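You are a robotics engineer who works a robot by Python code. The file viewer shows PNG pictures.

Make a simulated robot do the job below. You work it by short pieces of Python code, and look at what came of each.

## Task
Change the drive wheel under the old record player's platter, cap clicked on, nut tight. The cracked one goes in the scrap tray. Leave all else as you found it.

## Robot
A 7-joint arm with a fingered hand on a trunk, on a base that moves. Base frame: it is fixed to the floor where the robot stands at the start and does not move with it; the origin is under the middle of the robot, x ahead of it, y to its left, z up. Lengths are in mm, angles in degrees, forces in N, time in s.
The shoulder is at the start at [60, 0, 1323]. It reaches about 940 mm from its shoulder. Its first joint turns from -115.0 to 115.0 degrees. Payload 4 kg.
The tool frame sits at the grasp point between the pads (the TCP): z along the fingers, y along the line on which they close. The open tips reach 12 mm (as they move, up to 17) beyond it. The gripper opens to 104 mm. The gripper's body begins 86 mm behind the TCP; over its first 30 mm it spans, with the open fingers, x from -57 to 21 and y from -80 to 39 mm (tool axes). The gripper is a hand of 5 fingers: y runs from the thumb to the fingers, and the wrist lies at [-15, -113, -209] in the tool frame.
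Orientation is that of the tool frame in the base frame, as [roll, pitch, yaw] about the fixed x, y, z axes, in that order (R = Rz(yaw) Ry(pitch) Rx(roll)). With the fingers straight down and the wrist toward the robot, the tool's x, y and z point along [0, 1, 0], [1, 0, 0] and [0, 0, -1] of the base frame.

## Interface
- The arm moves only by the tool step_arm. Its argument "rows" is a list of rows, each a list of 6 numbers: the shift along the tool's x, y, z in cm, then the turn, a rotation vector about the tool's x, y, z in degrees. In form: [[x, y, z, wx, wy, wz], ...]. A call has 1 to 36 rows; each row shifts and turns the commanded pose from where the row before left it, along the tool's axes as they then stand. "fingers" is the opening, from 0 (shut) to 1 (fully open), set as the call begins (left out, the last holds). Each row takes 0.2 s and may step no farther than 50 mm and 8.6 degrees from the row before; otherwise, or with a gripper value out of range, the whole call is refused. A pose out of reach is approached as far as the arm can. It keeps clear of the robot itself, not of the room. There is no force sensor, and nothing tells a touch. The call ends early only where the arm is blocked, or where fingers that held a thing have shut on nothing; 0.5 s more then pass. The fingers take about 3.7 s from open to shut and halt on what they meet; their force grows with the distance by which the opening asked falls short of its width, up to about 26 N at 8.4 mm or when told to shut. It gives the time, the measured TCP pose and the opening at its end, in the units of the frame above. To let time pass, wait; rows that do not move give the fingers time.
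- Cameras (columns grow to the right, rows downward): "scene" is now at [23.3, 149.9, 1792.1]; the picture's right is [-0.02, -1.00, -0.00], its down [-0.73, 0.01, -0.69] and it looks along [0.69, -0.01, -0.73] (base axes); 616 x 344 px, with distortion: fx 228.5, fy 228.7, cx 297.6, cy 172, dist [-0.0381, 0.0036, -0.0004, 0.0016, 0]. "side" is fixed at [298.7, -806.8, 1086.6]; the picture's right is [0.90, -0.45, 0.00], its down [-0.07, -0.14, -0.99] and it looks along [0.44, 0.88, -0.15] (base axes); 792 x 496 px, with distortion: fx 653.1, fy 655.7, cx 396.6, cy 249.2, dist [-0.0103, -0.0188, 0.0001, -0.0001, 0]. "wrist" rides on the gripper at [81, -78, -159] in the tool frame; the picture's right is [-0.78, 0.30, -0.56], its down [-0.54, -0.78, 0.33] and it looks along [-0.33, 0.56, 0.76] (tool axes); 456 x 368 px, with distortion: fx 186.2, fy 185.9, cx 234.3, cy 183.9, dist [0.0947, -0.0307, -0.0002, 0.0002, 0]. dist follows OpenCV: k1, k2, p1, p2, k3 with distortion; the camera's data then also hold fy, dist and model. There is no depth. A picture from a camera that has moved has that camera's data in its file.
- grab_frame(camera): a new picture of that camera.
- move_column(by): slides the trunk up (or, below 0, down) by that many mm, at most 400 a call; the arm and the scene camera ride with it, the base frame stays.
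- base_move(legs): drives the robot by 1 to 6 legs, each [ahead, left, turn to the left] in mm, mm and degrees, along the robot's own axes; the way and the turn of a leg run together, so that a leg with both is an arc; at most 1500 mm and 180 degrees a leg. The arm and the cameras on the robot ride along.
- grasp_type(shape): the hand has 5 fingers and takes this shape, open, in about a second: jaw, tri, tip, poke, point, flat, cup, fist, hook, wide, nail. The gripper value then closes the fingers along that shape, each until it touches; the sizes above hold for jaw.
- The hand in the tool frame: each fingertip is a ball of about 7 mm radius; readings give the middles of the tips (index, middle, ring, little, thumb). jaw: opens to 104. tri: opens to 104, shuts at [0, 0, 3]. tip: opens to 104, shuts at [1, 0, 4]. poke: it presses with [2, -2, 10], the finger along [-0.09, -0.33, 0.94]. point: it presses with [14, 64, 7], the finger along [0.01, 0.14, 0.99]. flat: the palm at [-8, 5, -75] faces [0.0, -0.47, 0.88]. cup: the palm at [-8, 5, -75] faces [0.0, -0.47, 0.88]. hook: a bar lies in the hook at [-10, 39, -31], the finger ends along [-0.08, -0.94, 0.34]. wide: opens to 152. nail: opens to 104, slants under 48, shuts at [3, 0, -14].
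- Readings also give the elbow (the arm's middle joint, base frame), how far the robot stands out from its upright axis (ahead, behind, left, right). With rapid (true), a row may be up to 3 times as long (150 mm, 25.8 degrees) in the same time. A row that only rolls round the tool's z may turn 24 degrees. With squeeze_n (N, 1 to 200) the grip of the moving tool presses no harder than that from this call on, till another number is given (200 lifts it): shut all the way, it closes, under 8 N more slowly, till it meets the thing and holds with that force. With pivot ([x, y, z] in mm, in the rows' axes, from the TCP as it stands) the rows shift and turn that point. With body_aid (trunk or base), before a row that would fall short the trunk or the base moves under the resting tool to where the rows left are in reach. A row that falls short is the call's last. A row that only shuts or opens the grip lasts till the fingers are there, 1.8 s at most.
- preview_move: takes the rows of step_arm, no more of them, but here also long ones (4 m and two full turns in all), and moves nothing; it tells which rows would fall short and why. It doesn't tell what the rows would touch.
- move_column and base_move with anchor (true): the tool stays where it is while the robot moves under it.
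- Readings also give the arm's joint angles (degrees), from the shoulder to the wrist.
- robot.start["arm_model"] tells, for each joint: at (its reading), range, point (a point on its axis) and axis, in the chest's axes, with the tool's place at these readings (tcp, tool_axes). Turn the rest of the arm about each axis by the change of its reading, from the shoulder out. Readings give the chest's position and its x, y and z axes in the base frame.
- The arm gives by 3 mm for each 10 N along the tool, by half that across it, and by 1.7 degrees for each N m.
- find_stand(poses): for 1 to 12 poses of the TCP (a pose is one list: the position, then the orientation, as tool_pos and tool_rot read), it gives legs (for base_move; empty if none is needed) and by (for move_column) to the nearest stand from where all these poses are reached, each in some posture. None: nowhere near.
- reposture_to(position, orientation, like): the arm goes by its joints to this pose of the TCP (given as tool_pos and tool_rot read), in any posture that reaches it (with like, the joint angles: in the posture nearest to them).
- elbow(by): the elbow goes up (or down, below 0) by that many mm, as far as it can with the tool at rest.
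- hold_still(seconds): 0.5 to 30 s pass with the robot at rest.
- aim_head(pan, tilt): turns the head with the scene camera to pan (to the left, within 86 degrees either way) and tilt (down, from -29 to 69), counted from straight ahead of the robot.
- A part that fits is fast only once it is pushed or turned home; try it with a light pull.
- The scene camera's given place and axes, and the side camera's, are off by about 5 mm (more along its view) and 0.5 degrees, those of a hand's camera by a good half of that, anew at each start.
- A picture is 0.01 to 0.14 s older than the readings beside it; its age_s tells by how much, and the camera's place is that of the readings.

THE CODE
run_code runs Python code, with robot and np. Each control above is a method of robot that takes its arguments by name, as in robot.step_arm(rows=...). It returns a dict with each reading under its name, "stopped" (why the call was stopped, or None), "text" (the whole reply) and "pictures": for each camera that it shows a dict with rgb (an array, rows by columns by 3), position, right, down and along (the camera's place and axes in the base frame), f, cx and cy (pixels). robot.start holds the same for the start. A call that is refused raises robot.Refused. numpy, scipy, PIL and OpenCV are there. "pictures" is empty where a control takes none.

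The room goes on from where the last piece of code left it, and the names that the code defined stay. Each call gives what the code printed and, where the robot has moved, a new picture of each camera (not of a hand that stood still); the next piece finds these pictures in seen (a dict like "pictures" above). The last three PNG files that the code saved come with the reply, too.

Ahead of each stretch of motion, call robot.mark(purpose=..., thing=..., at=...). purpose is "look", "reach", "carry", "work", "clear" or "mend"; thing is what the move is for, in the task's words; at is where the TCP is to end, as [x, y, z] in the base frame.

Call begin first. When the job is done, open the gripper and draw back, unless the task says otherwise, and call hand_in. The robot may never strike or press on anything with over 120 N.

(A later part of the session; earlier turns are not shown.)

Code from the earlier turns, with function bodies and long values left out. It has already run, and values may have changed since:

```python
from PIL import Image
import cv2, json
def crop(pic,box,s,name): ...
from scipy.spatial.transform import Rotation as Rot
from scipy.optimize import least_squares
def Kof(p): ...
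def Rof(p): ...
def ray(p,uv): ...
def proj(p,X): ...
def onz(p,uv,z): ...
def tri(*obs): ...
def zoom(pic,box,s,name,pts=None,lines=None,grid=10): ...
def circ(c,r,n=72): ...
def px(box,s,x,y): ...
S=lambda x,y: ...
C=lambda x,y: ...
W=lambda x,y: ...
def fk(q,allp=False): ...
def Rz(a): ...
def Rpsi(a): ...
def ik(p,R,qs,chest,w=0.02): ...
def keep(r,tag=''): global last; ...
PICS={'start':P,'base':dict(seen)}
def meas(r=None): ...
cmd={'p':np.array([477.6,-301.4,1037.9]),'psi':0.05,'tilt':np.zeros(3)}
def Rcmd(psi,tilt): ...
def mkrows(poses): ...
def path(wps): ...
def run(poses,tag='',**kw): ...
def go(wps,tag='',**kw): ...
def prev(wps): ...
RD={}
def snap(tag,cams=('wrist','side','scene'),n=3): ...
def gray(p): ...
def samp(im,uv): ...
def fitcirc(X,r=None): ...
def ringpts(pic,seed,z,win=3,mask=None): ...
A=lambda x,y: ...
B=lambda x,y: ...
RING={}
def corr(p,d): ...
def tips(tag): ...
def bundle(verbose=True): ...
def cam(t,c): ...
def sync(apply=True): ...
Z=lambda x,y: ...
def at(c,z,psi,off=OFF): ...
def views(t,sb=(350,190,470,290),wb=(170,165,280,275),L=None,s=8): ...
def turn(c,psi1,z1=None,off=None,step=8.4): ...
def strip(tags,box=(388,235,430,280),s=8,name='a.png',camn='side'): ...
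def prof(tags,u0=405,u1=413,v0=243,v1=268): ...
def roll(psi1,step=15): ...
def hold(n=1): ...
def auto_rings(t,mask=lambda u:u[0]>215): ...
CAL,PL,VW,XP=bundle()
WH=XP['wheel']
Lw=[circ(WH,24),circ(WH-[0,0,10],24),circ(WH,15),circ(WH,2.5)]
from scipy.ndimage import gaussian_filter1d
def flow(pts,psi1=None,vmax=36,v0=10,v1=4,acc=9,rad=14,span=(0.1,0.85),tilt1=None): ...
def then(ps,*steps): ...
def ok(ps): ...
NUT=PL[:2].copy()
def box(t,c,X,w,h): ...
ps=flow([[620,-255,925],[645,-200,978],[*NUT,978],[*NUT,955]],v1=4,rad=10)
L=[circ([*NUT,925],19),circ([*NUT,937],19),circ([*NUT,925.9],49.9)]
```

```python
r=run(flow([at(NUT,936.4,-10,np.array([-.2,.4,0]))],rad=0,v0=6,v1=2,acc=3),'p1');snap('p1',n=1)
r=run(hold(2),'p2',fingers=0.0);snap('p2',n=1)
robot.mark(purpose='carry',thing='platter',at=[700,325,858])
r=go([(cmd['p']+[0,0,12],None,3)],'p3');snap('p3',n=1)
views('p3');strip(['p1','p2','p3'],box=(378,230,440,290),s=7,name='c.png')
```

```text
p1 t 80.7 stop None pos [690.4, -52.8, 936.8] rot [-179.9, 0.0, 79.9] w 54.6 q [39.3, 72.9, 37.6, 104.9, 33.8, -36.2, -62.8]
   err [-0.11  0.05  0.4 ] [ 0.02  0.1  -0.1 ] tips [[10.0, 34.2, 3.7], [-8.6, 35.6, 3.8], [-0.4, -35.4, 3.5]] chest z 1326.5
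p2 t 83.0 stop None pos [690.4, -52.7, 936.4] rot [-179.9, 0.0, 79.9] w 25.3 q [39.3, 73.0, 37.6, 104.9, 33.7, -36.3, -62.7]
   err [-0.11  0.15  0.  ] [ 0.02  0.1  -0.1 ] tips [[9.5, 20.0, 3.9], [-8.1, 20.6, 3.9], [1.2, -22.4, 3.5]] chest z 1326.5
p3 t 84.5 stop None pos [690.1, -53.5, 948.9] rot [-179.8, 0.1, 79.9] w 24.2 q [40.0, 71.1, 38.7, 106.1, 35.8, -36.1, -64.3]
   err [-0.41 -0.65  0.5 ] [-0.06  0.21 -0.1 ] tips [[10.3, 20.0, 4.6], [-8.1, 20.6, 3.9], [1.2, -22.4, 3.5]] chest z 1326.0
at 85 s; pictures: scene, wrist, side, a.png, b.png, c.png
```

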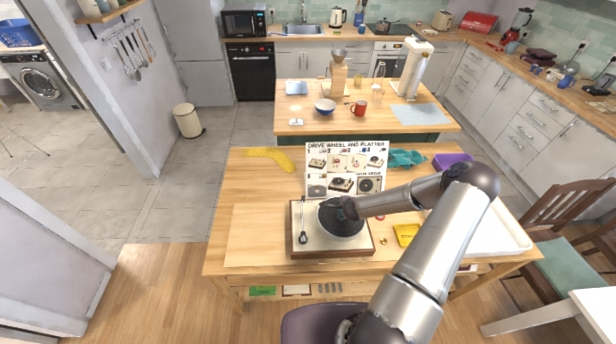

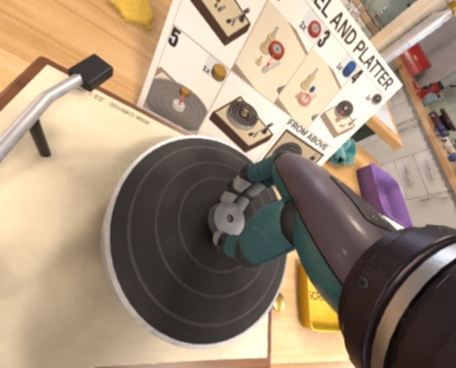

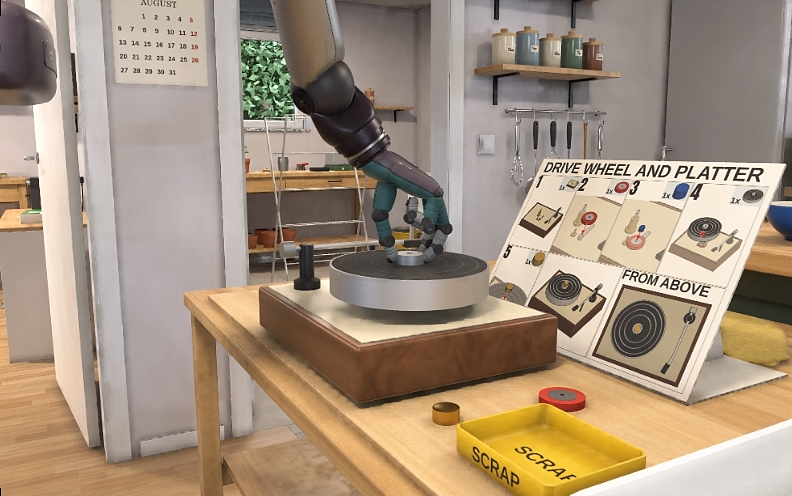

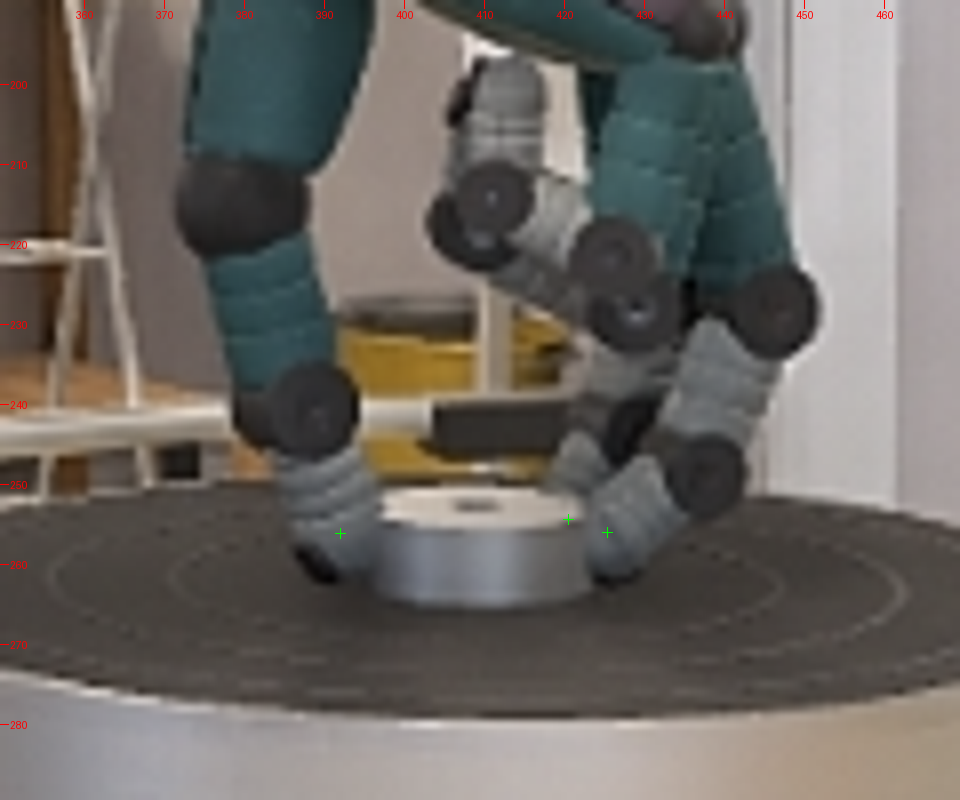

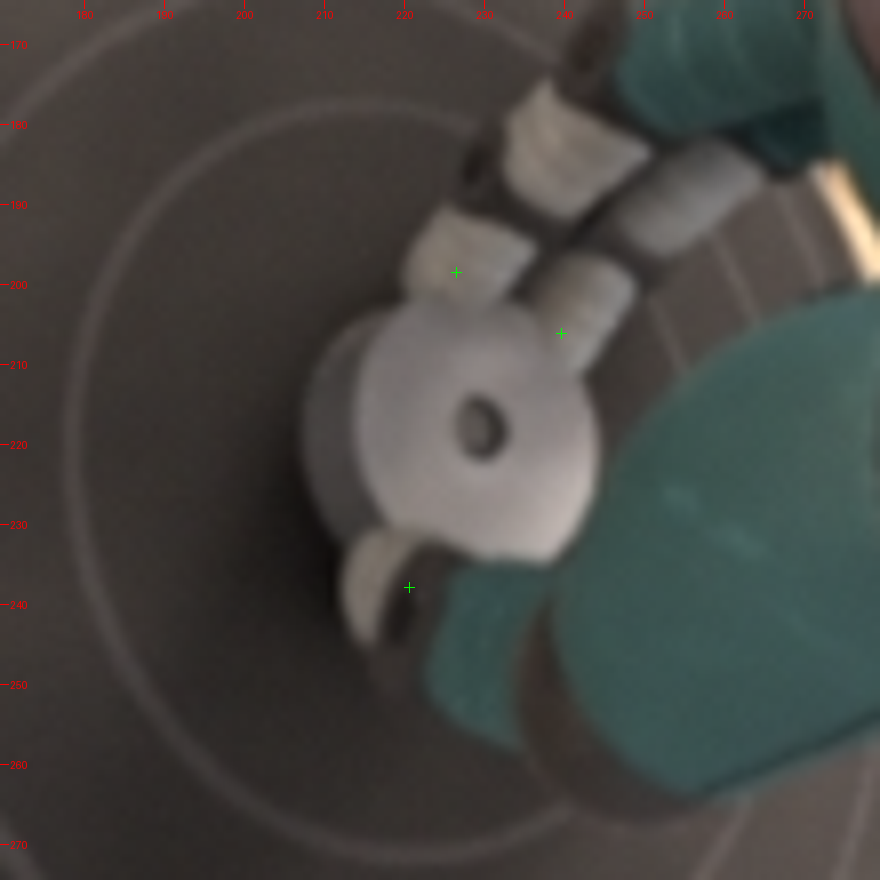

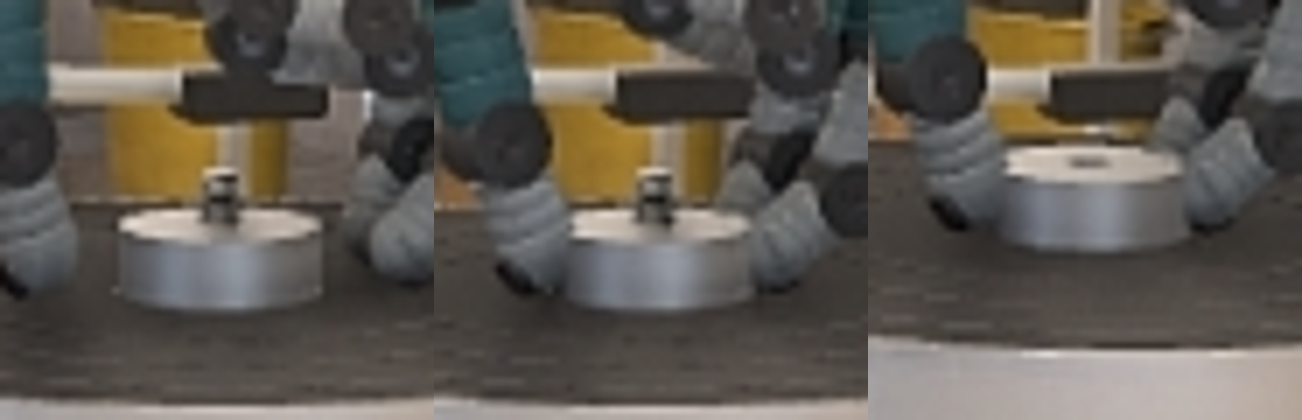

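```python
print('tonearm',tri((cam('start','side'),S(226,80)[1]),(cam('start','scene'),C(201,368)[1]),(cam('a3','wrist'),np.array([27.,102]))),tri((cam('start','side'),S(657,60)[1]),(cam('start','scene'),C(202,105)[1]),(cam('a3','wrist'),np.array([202.,94]))))
r=go([(cmd['p']+[0,0,12],None,4),(cmd['p']+[0,0,48],None,9),([*cmd['p'][:2],1020],None,12)],'p4');snap('p4',n=1)
views('p4',sb=(300,170,520,340),wb=(90,125,300,355),s=5)
```

```text
tonearm (array([606.62, 116.56, 943.59]), [array([ 0.12, -0.03]), array([0.08, 0.15]), array([ 0.27, -0.79])]) (array([785.91, 111.07, 939.43]), [array([0.27, 0.21]), array([0.14, 0.02]), array([-0.37, -0.76])])
p4 t 86.9 stop None pos [690.7, -52.1, 1019.4] rot [-179.8, 0.1, 79.9] w 24.3 q [40.0, 58.5, 40.1, 110.7, 47.7, -31.4, -69.0]
   err [ 0.19  0.75 -0.6 ] [-0.06  0.21 -0.1 ] tips [[9.2, 20.3, 3.6], [-10.3, 20.6, 4.0], [1.4, -20.5, 2.8]] chest z 1326.1
at 87 s; pictures: scene, wrist, side, a.png, b.png
```

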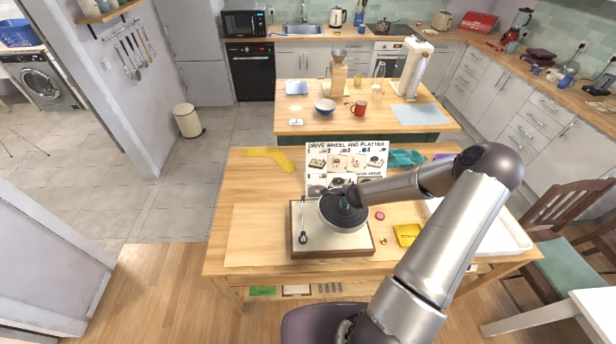

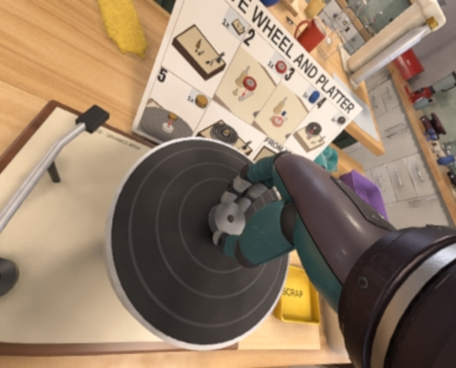

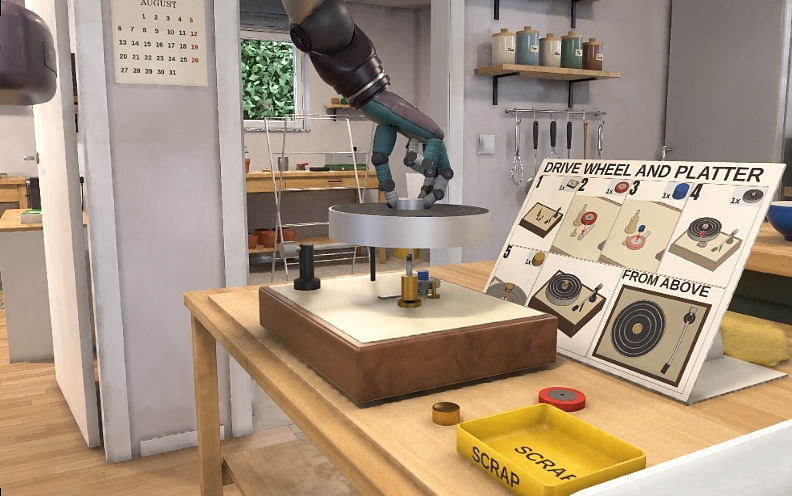

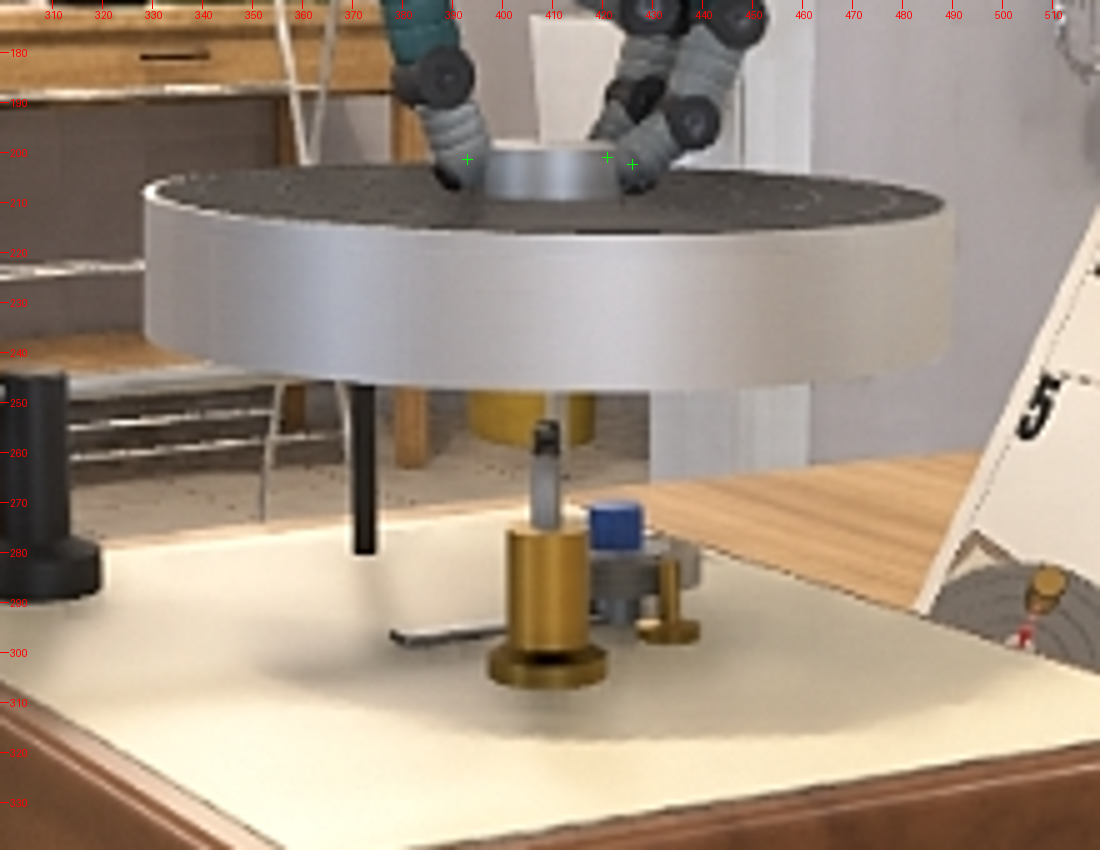

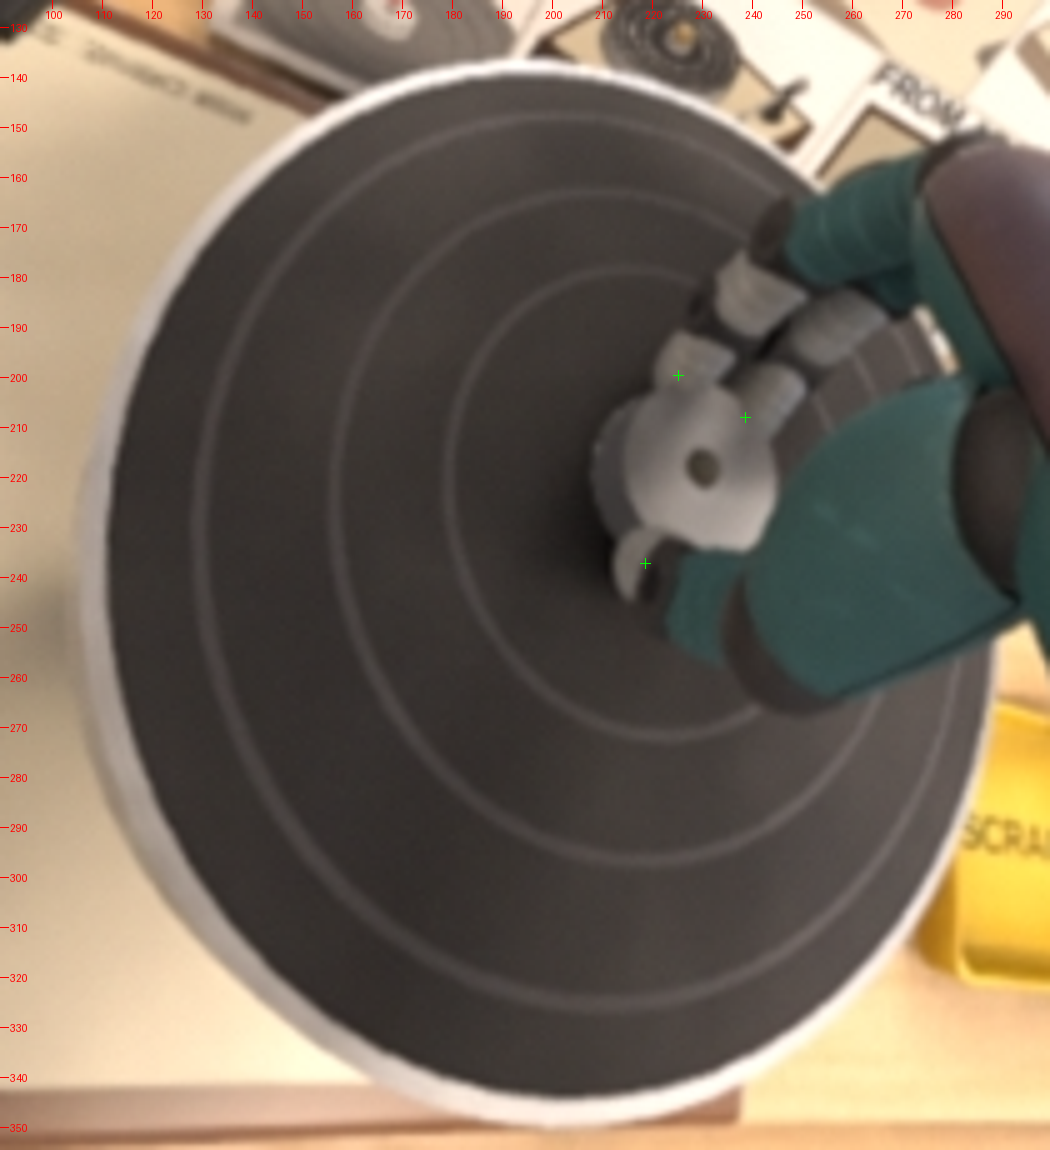

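```python
ps=flow([[692,130,1028],[692,315,1028],[692,315,866]],vmax=28,v0=5,v1=3,acc=5,rad=18)
ps=then(ps,[0,0,-3],[0,0,-3],[0,0,-2.5])
r=run(ok(ps),'p5');snap('p5',n=1)
views('p5',sb=(200,170,460,340),wb=(60,100,340,365),s=4)
```

```text
p5 t 90.9 stop stopped in row 18: the held thing left the tool; the commanded pose is now the measured one pos [693.7, 315.0, 964.3] rot [-179.9, 0.1, 79.9] w 0.0 q [-10.1, 76.9, 45.3, 83.3, 68.6, -58.0, -63.1]
   err [  1.7   0.  106.8] [-0.08  0.12 -0.1 ] tips [[8.3, 9.0, 3.4], [-8.1, 7.4, 4.2], [-0.7, -8.3, 2.9]] chest z 1324.2
at 91 s; pictures: scene, wrist, side, a.png, b.png
```

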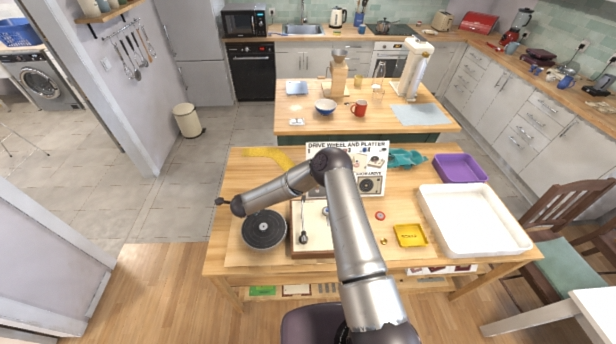

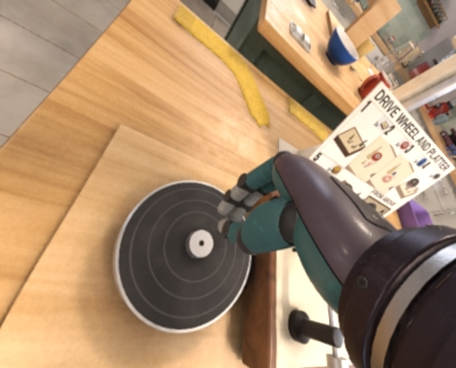

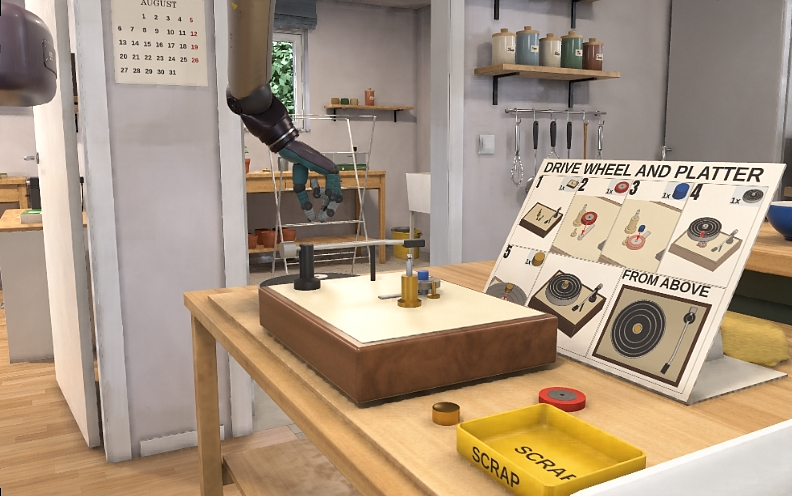

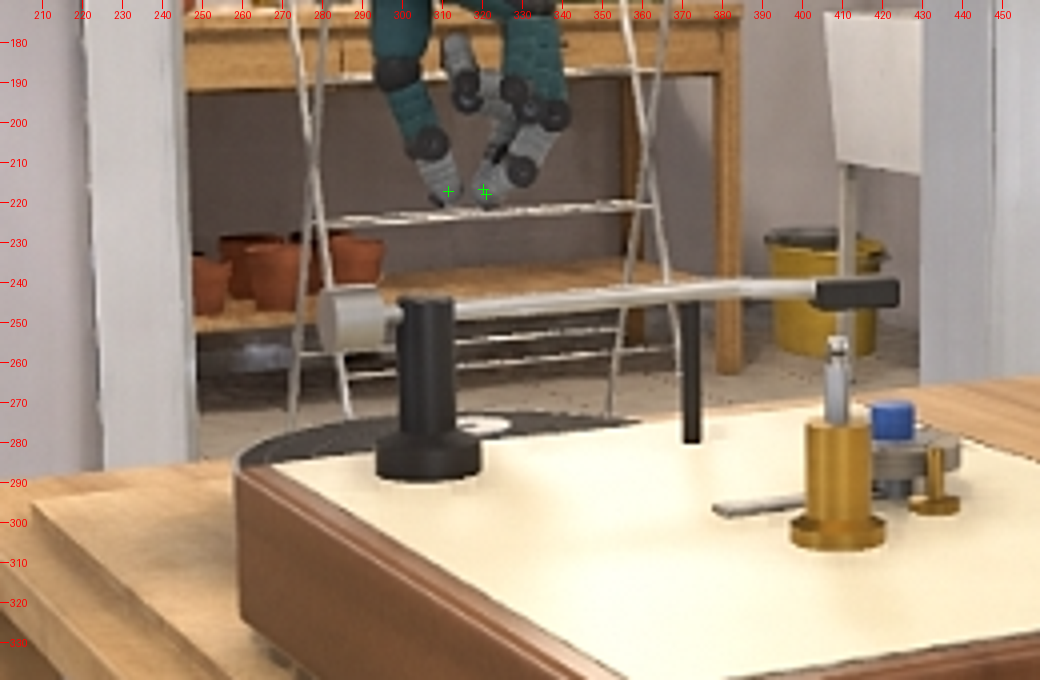

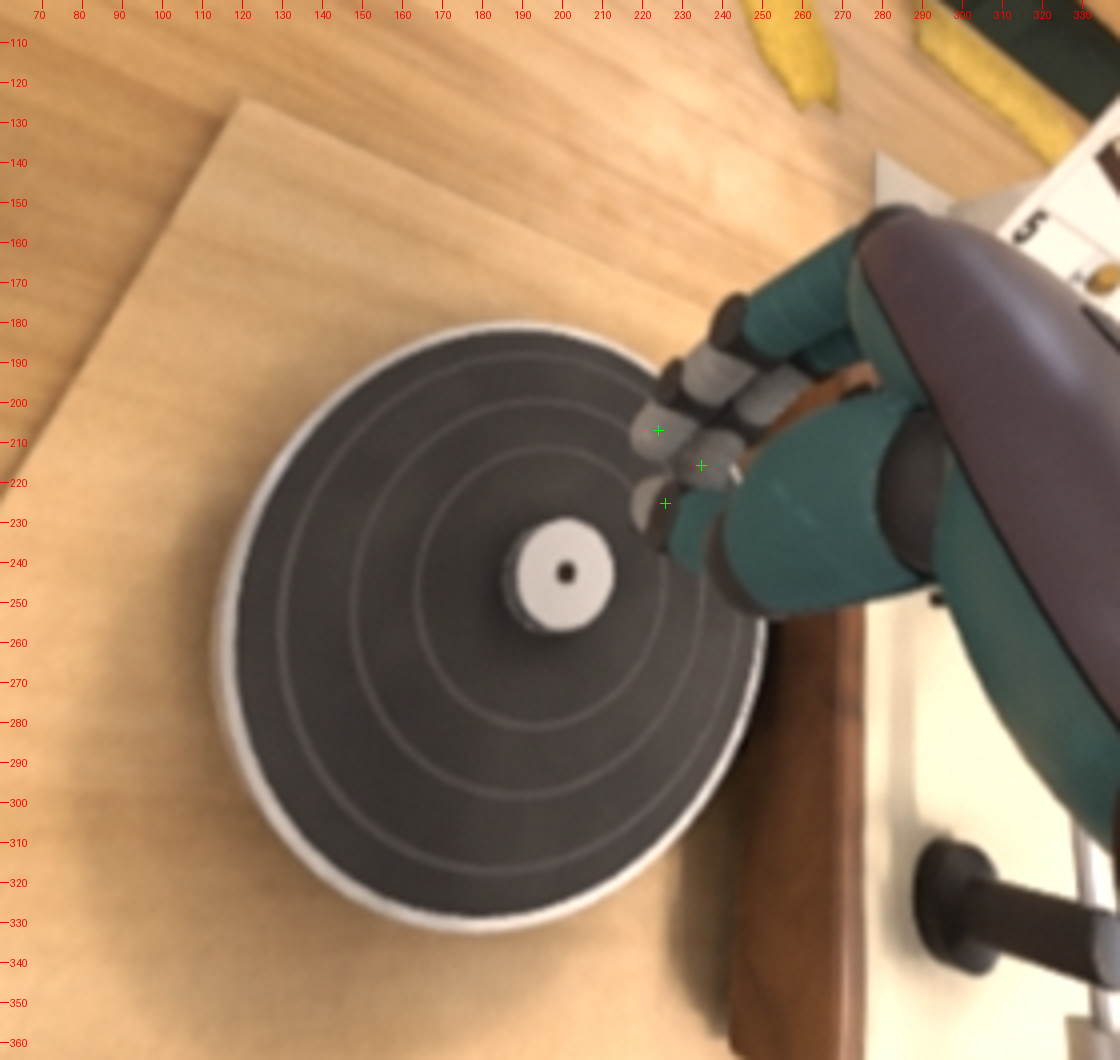

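```python
cmd['p']=np.array(last['tool_pos']);sync()
# wrist camera in the tool frame
acc=[];Rs=[]
for t in RD:
    if t!='start':
        p,R=meas(RD[t]);w=PICS[t]['wrist'];acc.append(R.T@(w['position']-p));Rs.append(R.T@Rof(w))
TP=np.mean(acc,0);TR=Rot.from_matrix(Rs).mean().as_matrix();print(TP,np.std(acc,0))
def tcam(t):
    q=dict(PICS[t]['wrist']);q['position']=TP;q['right'],q['down'],q['along']=TR.T;return corr(q,CAL['wrist'])
def rays(p,uv):
    n=cv2.undistortPointsIter(np.array(uv,float)[:,None,:],Kof(p),np.array(p['dist']),None,None,(3,50,1e-9))[:,0]
    return np.c_[n,np.ones(len(n))]@Rof(p).T
def platter_in(c,c0,mask=lambda u:u[0]>218,win=3):
    im=gray(c);x=np.r_[c0,0,0]
    for it in range(3):
        Rm=Rot.from_rotvec([x[3],x[4],0],degrees=True).as_matrix();U=[];RR=[]
        for rad in PL[3:]:
            for a in np.radians(np.arange(0,360,5)):
                rr=rad+np.linspace(-win,win,41);uv=proj(c,x[:3]+np.c_[rr*np.cos(a),rr*np.sin(a),rr*0]@Rm.T)
                if mask(uv[20]): continue
                v=gaussian_filter1d(samp(im,uv),2);i=v.argmax()
                if 3<i<37 and v[i]-max(v[0],v[-1])>3 and v.max()<170: U.append(uv[i]);RR.append(rad)
        D=rays(c,U)
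        def f(x):
            n=Rot.from_rotvec([x[3],x[4],0],degrees=True).as_matrix()[:,2];Y=c['position']+D*(((x[:3]-c['position'])@n)/(D@n))[:,None]
            return np.linalg.norm(Y-x[:3],axis=1)-RR
        s=least_squares(f,x,loss='soft_l1',f_scale=.2);x=s.x
    return x,np.median(np.abs(s.fun)),len(U)
for t in ('p1','p2','p3','p4'): print(t,platter_in(tcam(t),[0,0,11]))
H=onz(cam('p5','wrist'),px((60,100),4,566,573),858);print(H,tri((cam('p5','wrist'),px((60,100),4,566,573)),(cam('p5','side'),px((200,170),4,466,426))))
print(platter_in(cam('p5','wrist'),H-[0,0,11]))
a=PICS['p0']['side']['rgb'].astype(float);b=PICS['p5']['side']['rgb'].astype(float)
Image.fromarray(np.clip(np.abs(a-b)*3,0,255).astype(np.uint8)).crop((180,150,792,496)).resize((1224,692)).save('a.png')
zoom(cam('p5','side'),(370,245,450,312),14,'b.png')
zoom(cam('p5','scene'),(280,190,380,260),10,'c.png')
```

```text
sync [-0.53 -0.19  0.38] [0.72 0.38 0.39]
[  80.79  -78.6  -159.06] [0.78 0.87 0.69]
p1 (array([-0.1 ,  0.03, 10.98, -0.19,  0.16]), np.float64(0.008704208395219126), 100)
p2 (array([-0.21, -0.14, 10.4 , -0.04,  0.24]), np.float64(0.0068517569001116385), 100)
p3 (array([-0.08, -0.03, 11.14,  0.4 ,  1.5 ]), np.float64(0.008980468072124381), 101)
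p4 (array([-1.09,  0.15, 11.36,  0.89,  0.15]), np.float64(0.00881639114565047), 100)
[683.07 294.38 858.  ] (array([683.23, 294.18, 857.61]), [array([ 0.03, -0.05]), array([-0.05,  0.02])])
(array([683.01, 294.24, 846.41,   0.13,   0.08]), np.float64(0.07514289978388433), 146)
at 91 s; pictures: scene, wrist, side, a.png, b.png, c.png
```

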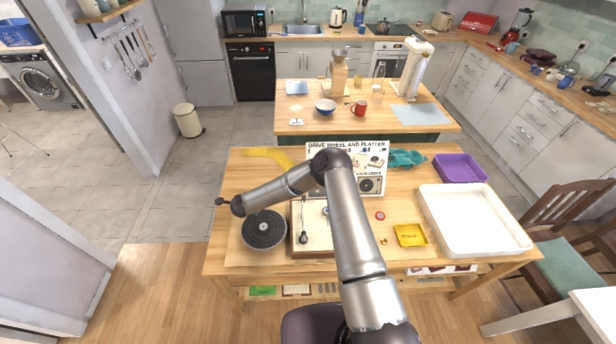

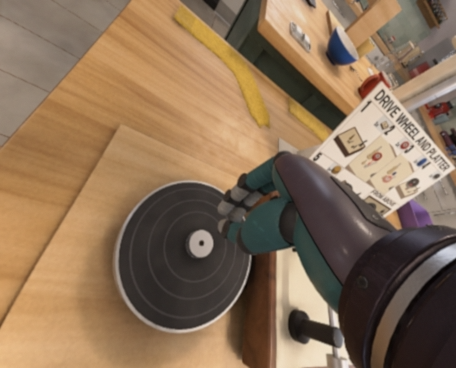

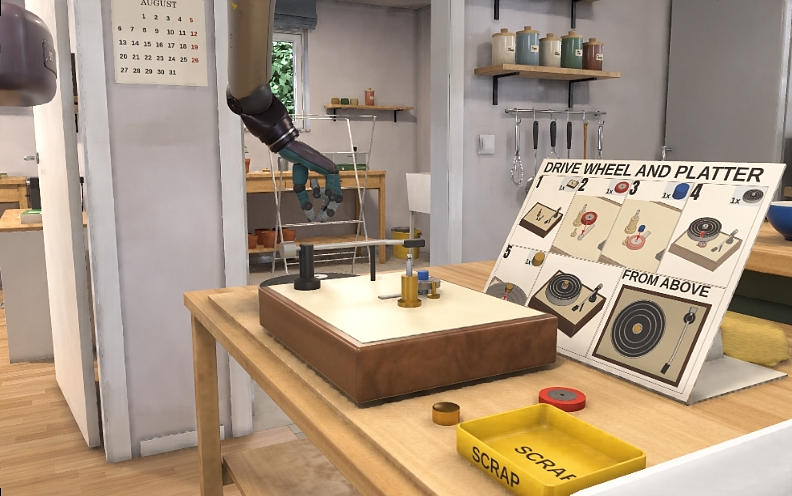

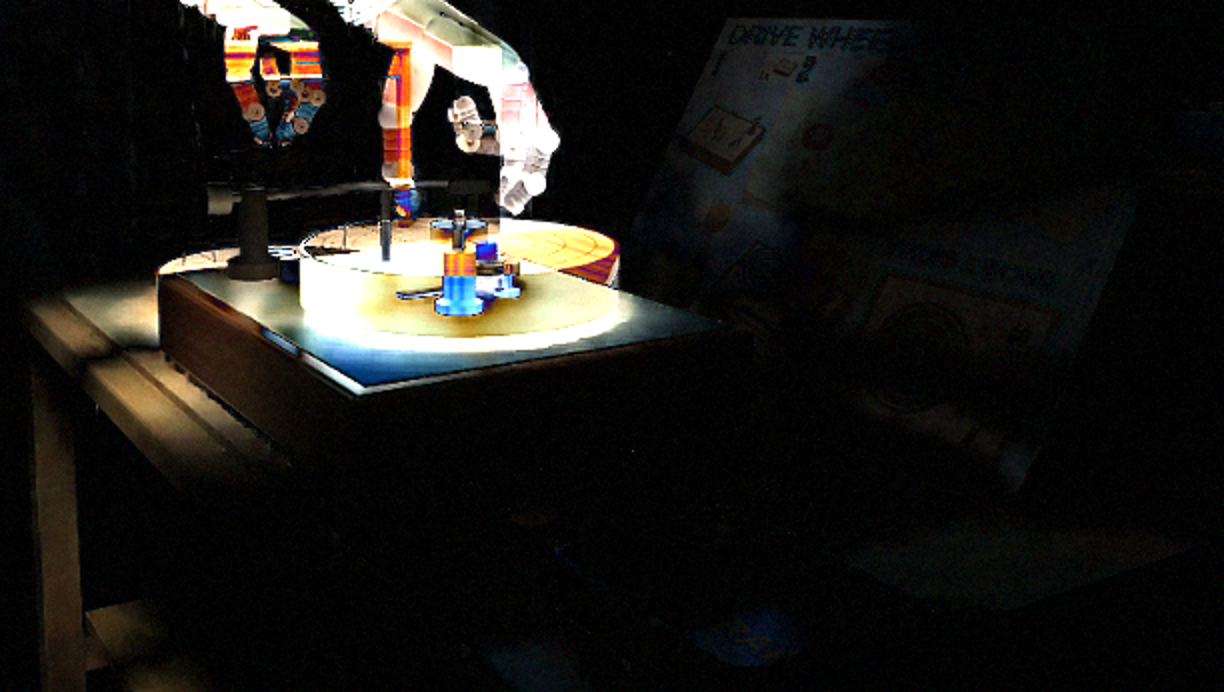

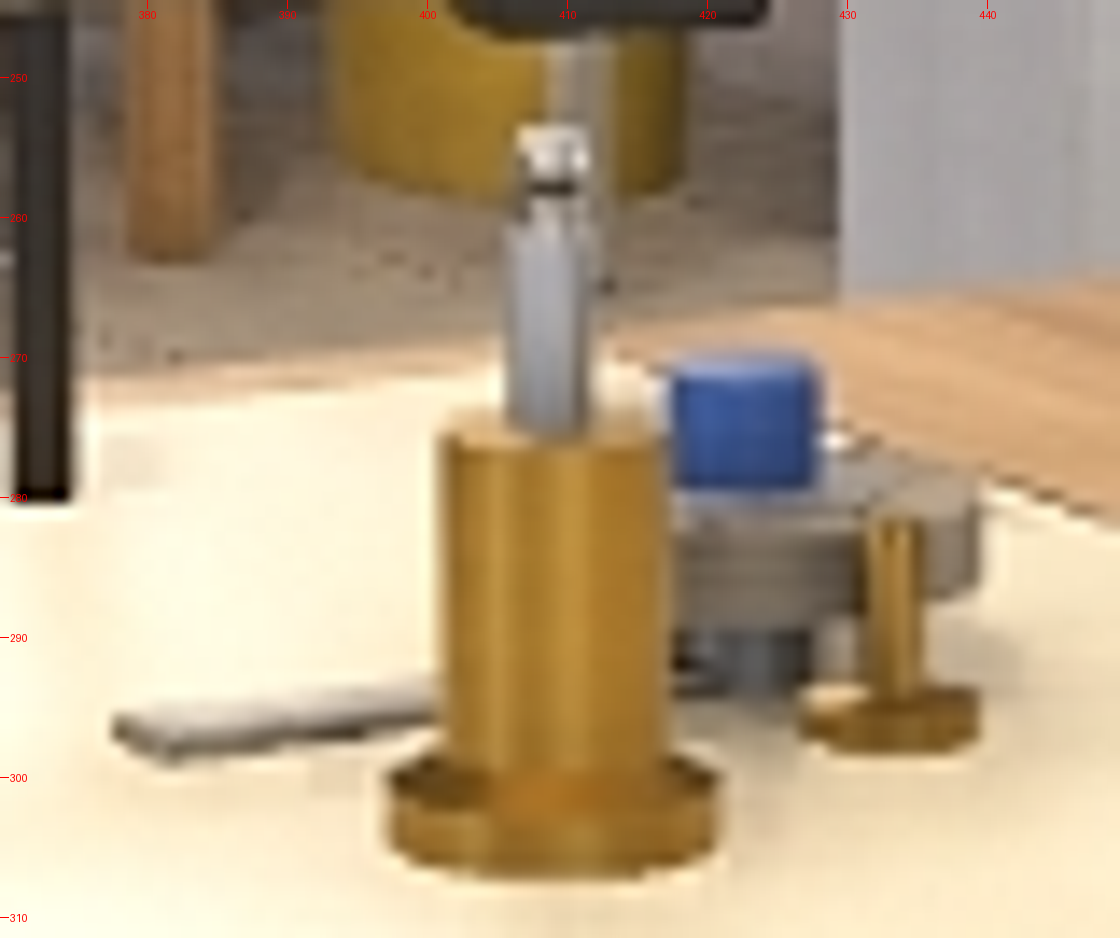

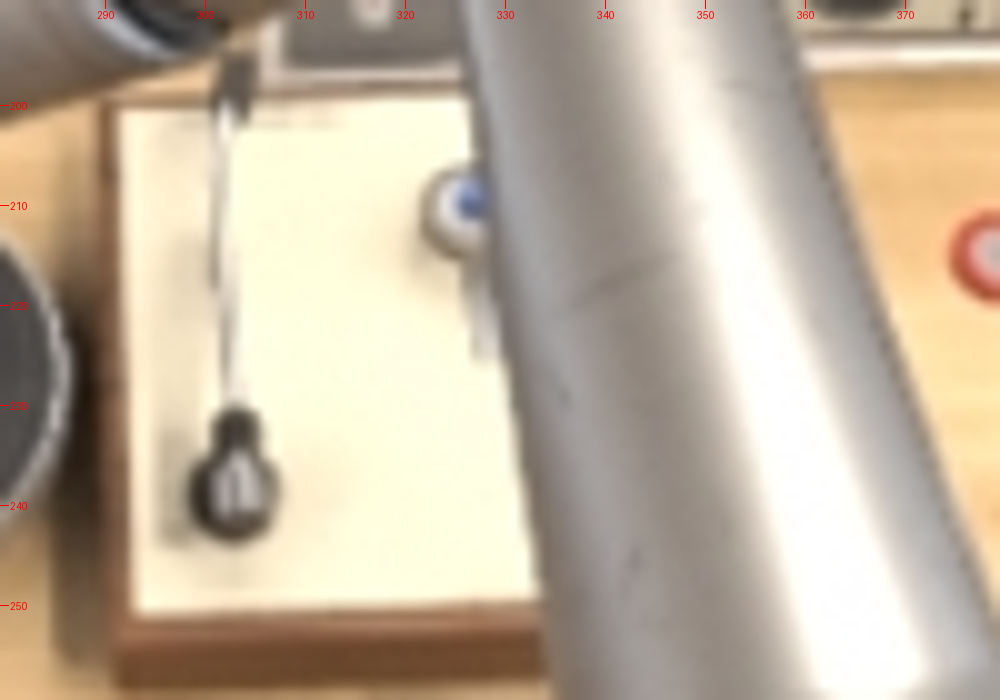

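```python
PLAT=np.array([683.1,294.25,846.4])
CAP,e=tri((cam('p5','side'),px((370,245),14,745,362)),(cam('p5','scene'),px((280,190),10,472,198)));print(CAP,e)
robot.mark(purpose='reach',thing='cap',at=[float(x) for x in CAP])
ps=flow([[710,210,990],[CAP[0],CAP[1]+25,990],[CAP[0],CAP[1],965],[CAP[0],CAP[1],940]],v1=5,rad=12)
r=run(ok(ps),'c0',fingers=0.33);snap('c0',n=1);sync(False)
views('c0',sb=(370,215,480,312),wb=(150,170,270,300),s=8)
```

```text
[741.6    3.89 910.66] [array([-0.8 ,  0.56]), array([ 0.09, -0.3 ])]
c0 t 94.0 stop None pos [741.0, 3.6, 940.7] rot [-179.8, 0.0, 79.9] w 33.9 q [26.4, 72.1, 35.2, 96.1, 45.6, -34.3, -64.5]
   err [-0.6  -0.29  0.7 ] [ 0.03  0.2  -0.1 ] tips [[8.0, 23.6, 3.8], [-7.0, 23.2, 2.5], [0.1, -24.6, 3.0]] chest z 1325.9
sync [-0.35 -0.62  0.04] [0.38 0.54 0.34]
at 94 s; pictures: scene, wrist, side, a.png, b.png
```

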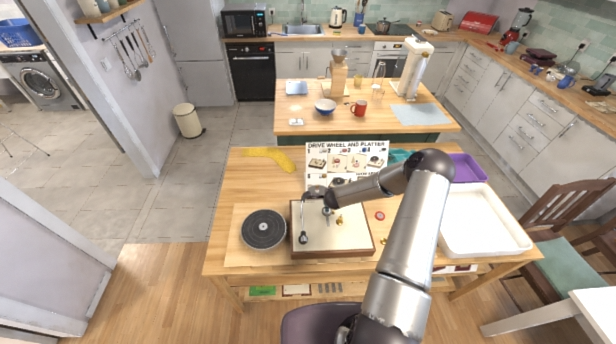

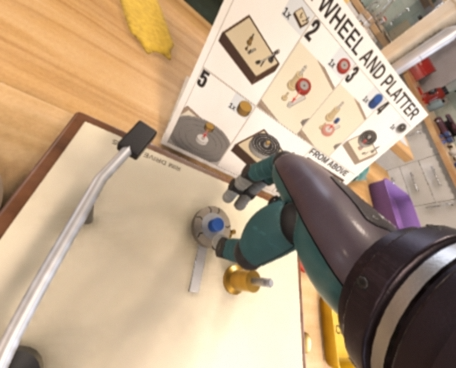

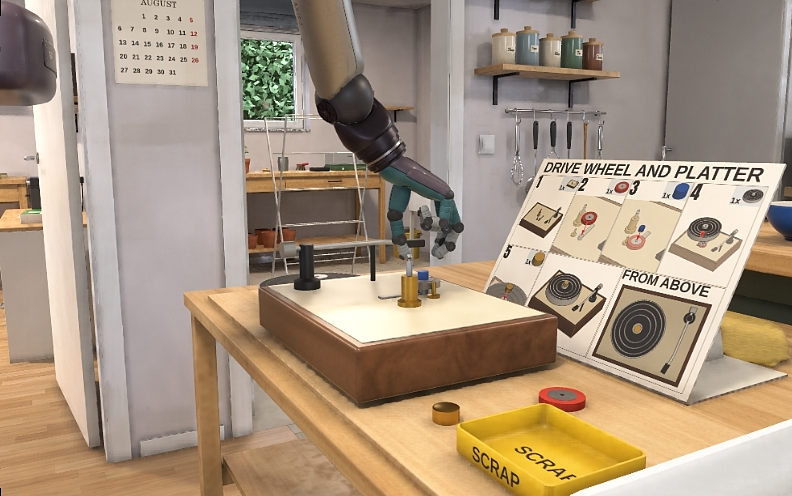

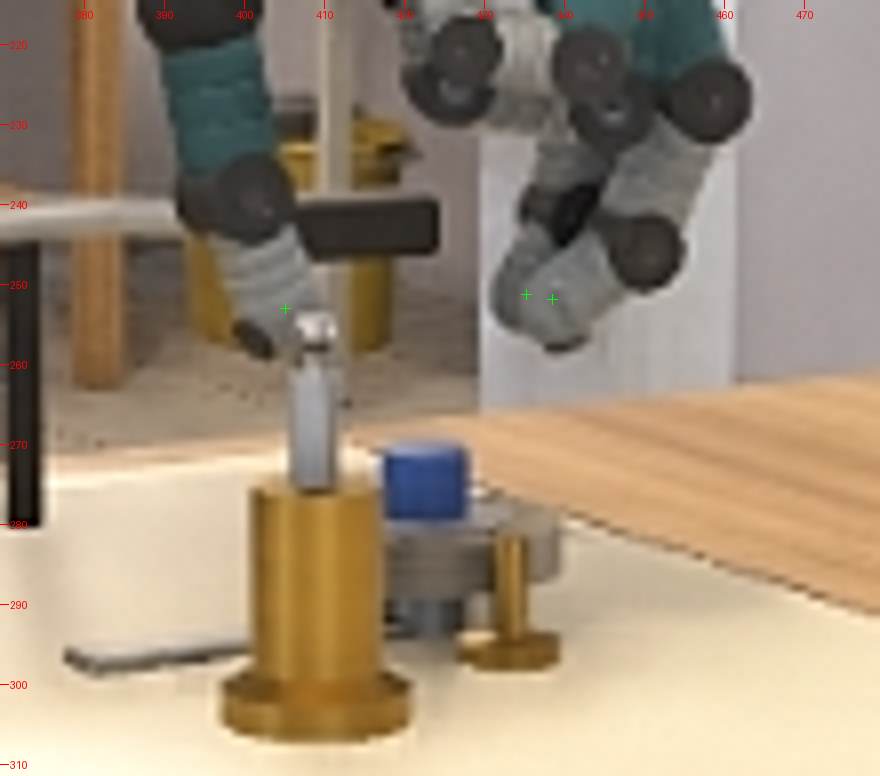

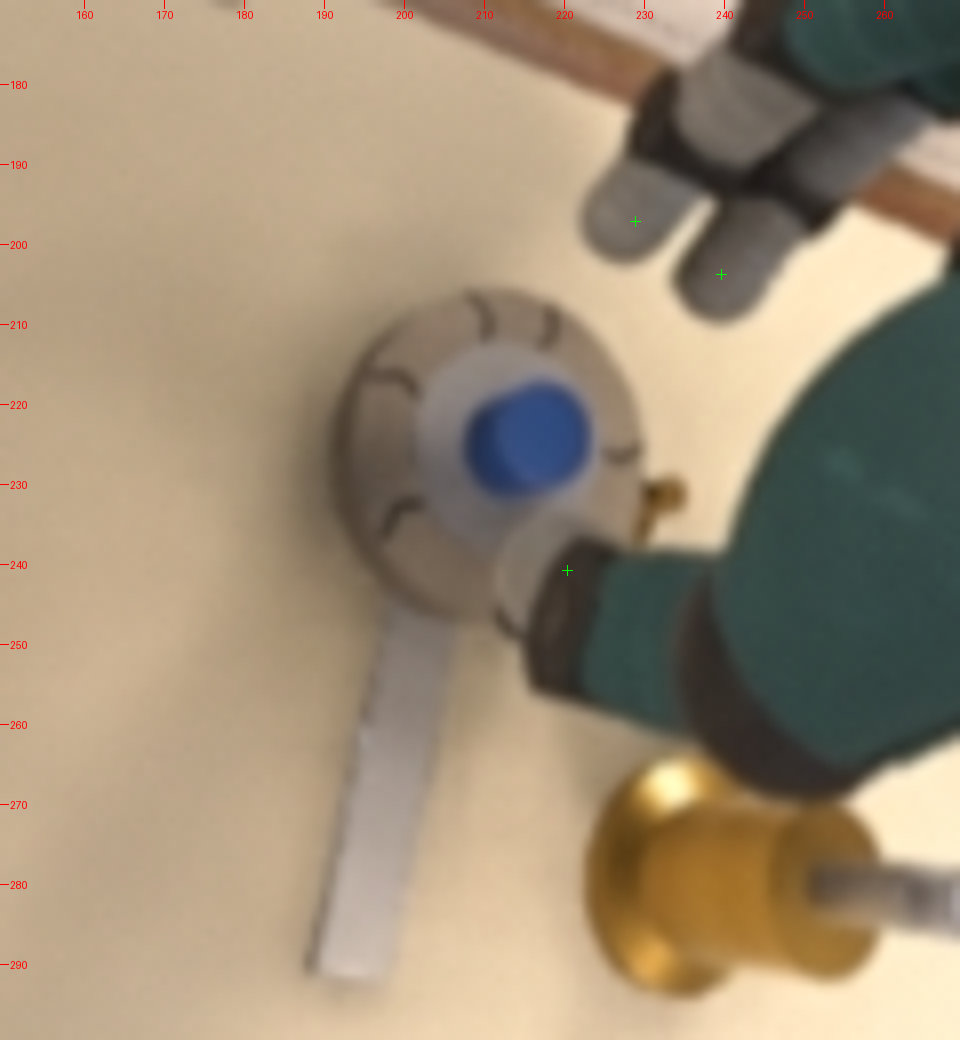

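```python
def cyl(c,r,h,tl=(0,0),n=48,up=1):
    Rm=Rot.from_rotvec([tl[0],tl[1],0],degrees=True).as_matrix()
    return [np.array(c)+circ([0,0,0],r,n)@Rm.T,np.array(c)+circ([0,0,-h*up],r,n)@Rm.T]
def hull(p,C):
    uv=proj(p,np.vstack(C)).astype(np.float32);return cv2.convexHull(uv)[:,0].astype(float)
def sdist(Hh,U):
    a=Hh;b=np.roll(Hh,-1,0);t=b-a;k=np.linalg.norm(t,axis=1)>1e-4;a=a[k];t=t[k];n=np.c_[t[:,1],-t[:,0]]/np.linalg.norm(t,axis=1)[:,None]
    n*=np.sign(((a-Hh.mean(0))*n).sum(1))[:,None];return (U@n.T-(a*n).sum(1)).max(1)
from scipy.spatial import ConvexHull
def hull(p,C):
    uv=proj(p,np.vstack(C));return uv[ConvexHull(uv).vertices]
def edges(p,C,win=2.0,mask=None,minstep=12):
    Hh=hull(p,C);Hc=np.r_[Hh,Hh[:1]];s=np.r_[0,np.cumsum(np.linalg.norm(np.diff(Hc,axis=0),axis=1))];t=np.arange(0,s[-1],1.0)
    Q=np.c_[np.interp(t,s,Hc[:,0]),np.interp(t,s,Hc[:,1])];T=np.roll(Q,-1,0)-np.roll(Q,1,0);Nn=np.c_[T[:,1],-T[:,0]]/np.linalg.norm(T,axis=1)[:,None]
    w=np.linspace(-win,win,41);uv=(Q[:,None]+w[None,:,None]*Nn[:,None]).reshape(-1,2)
    V=np.stack([samp(p['rgb'][...,k].astype(float),uv).reshape(len(Q),-1) for k in range(3)],-1)
    G=np.linalg.norm(gaussian_filter1d(V,3,axis=1,order=1,mode='nearest'),axis=2)/(w[1]-w[0]);out=[]
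    for i in range(len(Q)):
        j=G[i].argmax()
        if 3<j<37 and G[i,j]>minstep and not(mask and mask(Q[i])): out.append(Q[i]+w[j]*Nn[i])
    return np.array(out)
def fitcyl(cams,c,r,h,free='xyzrh',masks=None,tl=(0,0),up=1,wins=(3,2,1.5)):
    x=dict(x=c[0],y=c[1],z=c[2],r=r,h=h,a=tl[0],b=tl[1]);masks=masks or [None]*len(cams)
    mk=lambda x:cyl([x['x'],x['y'],x['z']],x['r'],x['h'],(x['a'],x['b']),up=up)
    for wn in wins:
        E=[edges(p,mk(x),wn,m) for p,m in zip(cams,masks)]
        def f(v):
            C=mk({**x,**dict(zip(free,v))});return np.concatenate([sdist(hull(p,C),e) for p,e in zip(cams,E)])
        s=least_squares(f,[x[k] for k in free],loss='cauchy',f_scale=.25,diff_step=None);x.update(zip(free,s.x))
    print({k:round(float(v),2) for k,v in x.items()},'mad',np.median(abs(s.fun)).round(2),[len(e) for e in E]);return x,mk(x),E
def show(cams,C,E=None,half=22,s=14,name='a.png'):
    ims=[]
    for i,p in enumerate(cams):
        u,v=proj(p,np.vstack(C)).mean(0).round().astype(int)
        ims.append(zoom(p,(int(u-half),int(v-half),int(u+half),int(v+half)),s,name,lines=[proj(p,l) for l in C],pts=E[i][::2] if E else None))
    o=Image.new('RGB',(sum(i.width for i in ims),ims[0].height))
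    for k,i in enumerate(ims): o.paste(i,(k*i.width,0))
    o.save(name)
cs=[cam('c0','side'),cam('c0','wrist')]
x,C1,E=fitcyl(cs,[742,2.5,911.5],7.5,12,masks=[lambda u:u[0]<418.5 and u[1]>273.5,None]);CAPX=x
x2,C2,E2=fitcyl(cs,[x['x'],x['y'],x['z']-x['h']],25,9.5,free='xyzh',masks=[lambda u:u[0]<419 or (430<u[0]<436 and u[1]>281) or (u[0]<429 and u[1]<281),lambda u:u[0]>209 and u[1]>227])
show(cs,C1+C2,half=25,s=12)
print('pulley',tri((cs[0],px((370,245),14,895,518)),(cs[1],px((150,170),8,668,494))))
```

```text
{'x': 741.19, 'y': 0.99, 'z': 909.24, 'r': 8.04, 'h': 9.26, 'a': 0.0, 'b': 0.0} mad 0.17 [29, 48]
{'x': 740.93, 'y': 1.43, 'z': 899.03, 'r': 25.0, 'h': 9.33, 'a': 0.0, 'b': 0.0} mad 0.08 [34, 96]
pulley (array([742.23, -27.61, 900.7 ]), [array([-0.29,  0.16]), array([ 0.24, -0.27])])
at 94 s; pictures: a.png
```

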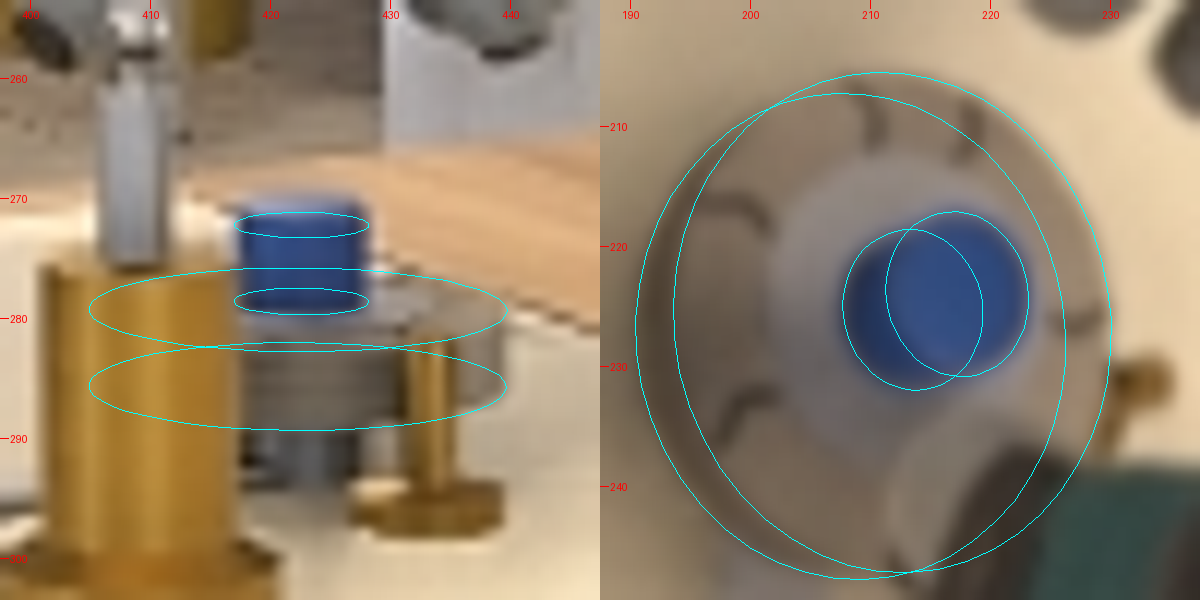

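```python
PIN=np.array([741.0,1.3])
OC=np.array([0.,1.0,0])
r=run(flow([at(PIN+[.3,.3],910.3,-10,OC)],rad=0,v0=8,v1=2,acc=3),'c1');snap('c1',n=1)
r=run(hold(2),'c2',fingers=0.0,squeeze_n=18);snap('c2',n=1)
views('c2',sb=(380,230,470,305),wb=(185,170,275,260),s=10);strip(['c1','c2'],box=(195,180,265,250),s=9,name='c.png',camn='wrist')
```

```text
c1 t 95.4 stop None pos [740.5, 0.8, 912.4] rot [-179.8, 0.0, 79.9] w 33.9 q [26.7, 77.0, 35.1, 93.5, 41.4, -35.3, -63.1]
   err [ 0.18 -0.97  2.1 ] [ 0.03  0.2  -0.1 ] tips [[8.0, 23.6, 3.8], [-7.0, 23.2, 2.5], [0.1, -24.6, 3.0]] chest z 1326.4
c2 t 97.8 stop None pos [738.0, 3.0, 911.9] rot [-179.7, 0.0, 80.0] w 12.7 q [26.7, 77.0, 35.1, 93.7, 41.4, -35.2, -63.2]
   err [-2.32  1.23  1.6 ] [ 0.05  0.3  -0.  ] tips [[8.0, 13.2, 2.0], [-9.6, 11.8, 2.8], [0.3, -10.3, 2.1]] chest z 1326.3
at 98 s; pictures: scene, wrist, side, a.png, b.png, c.png
```

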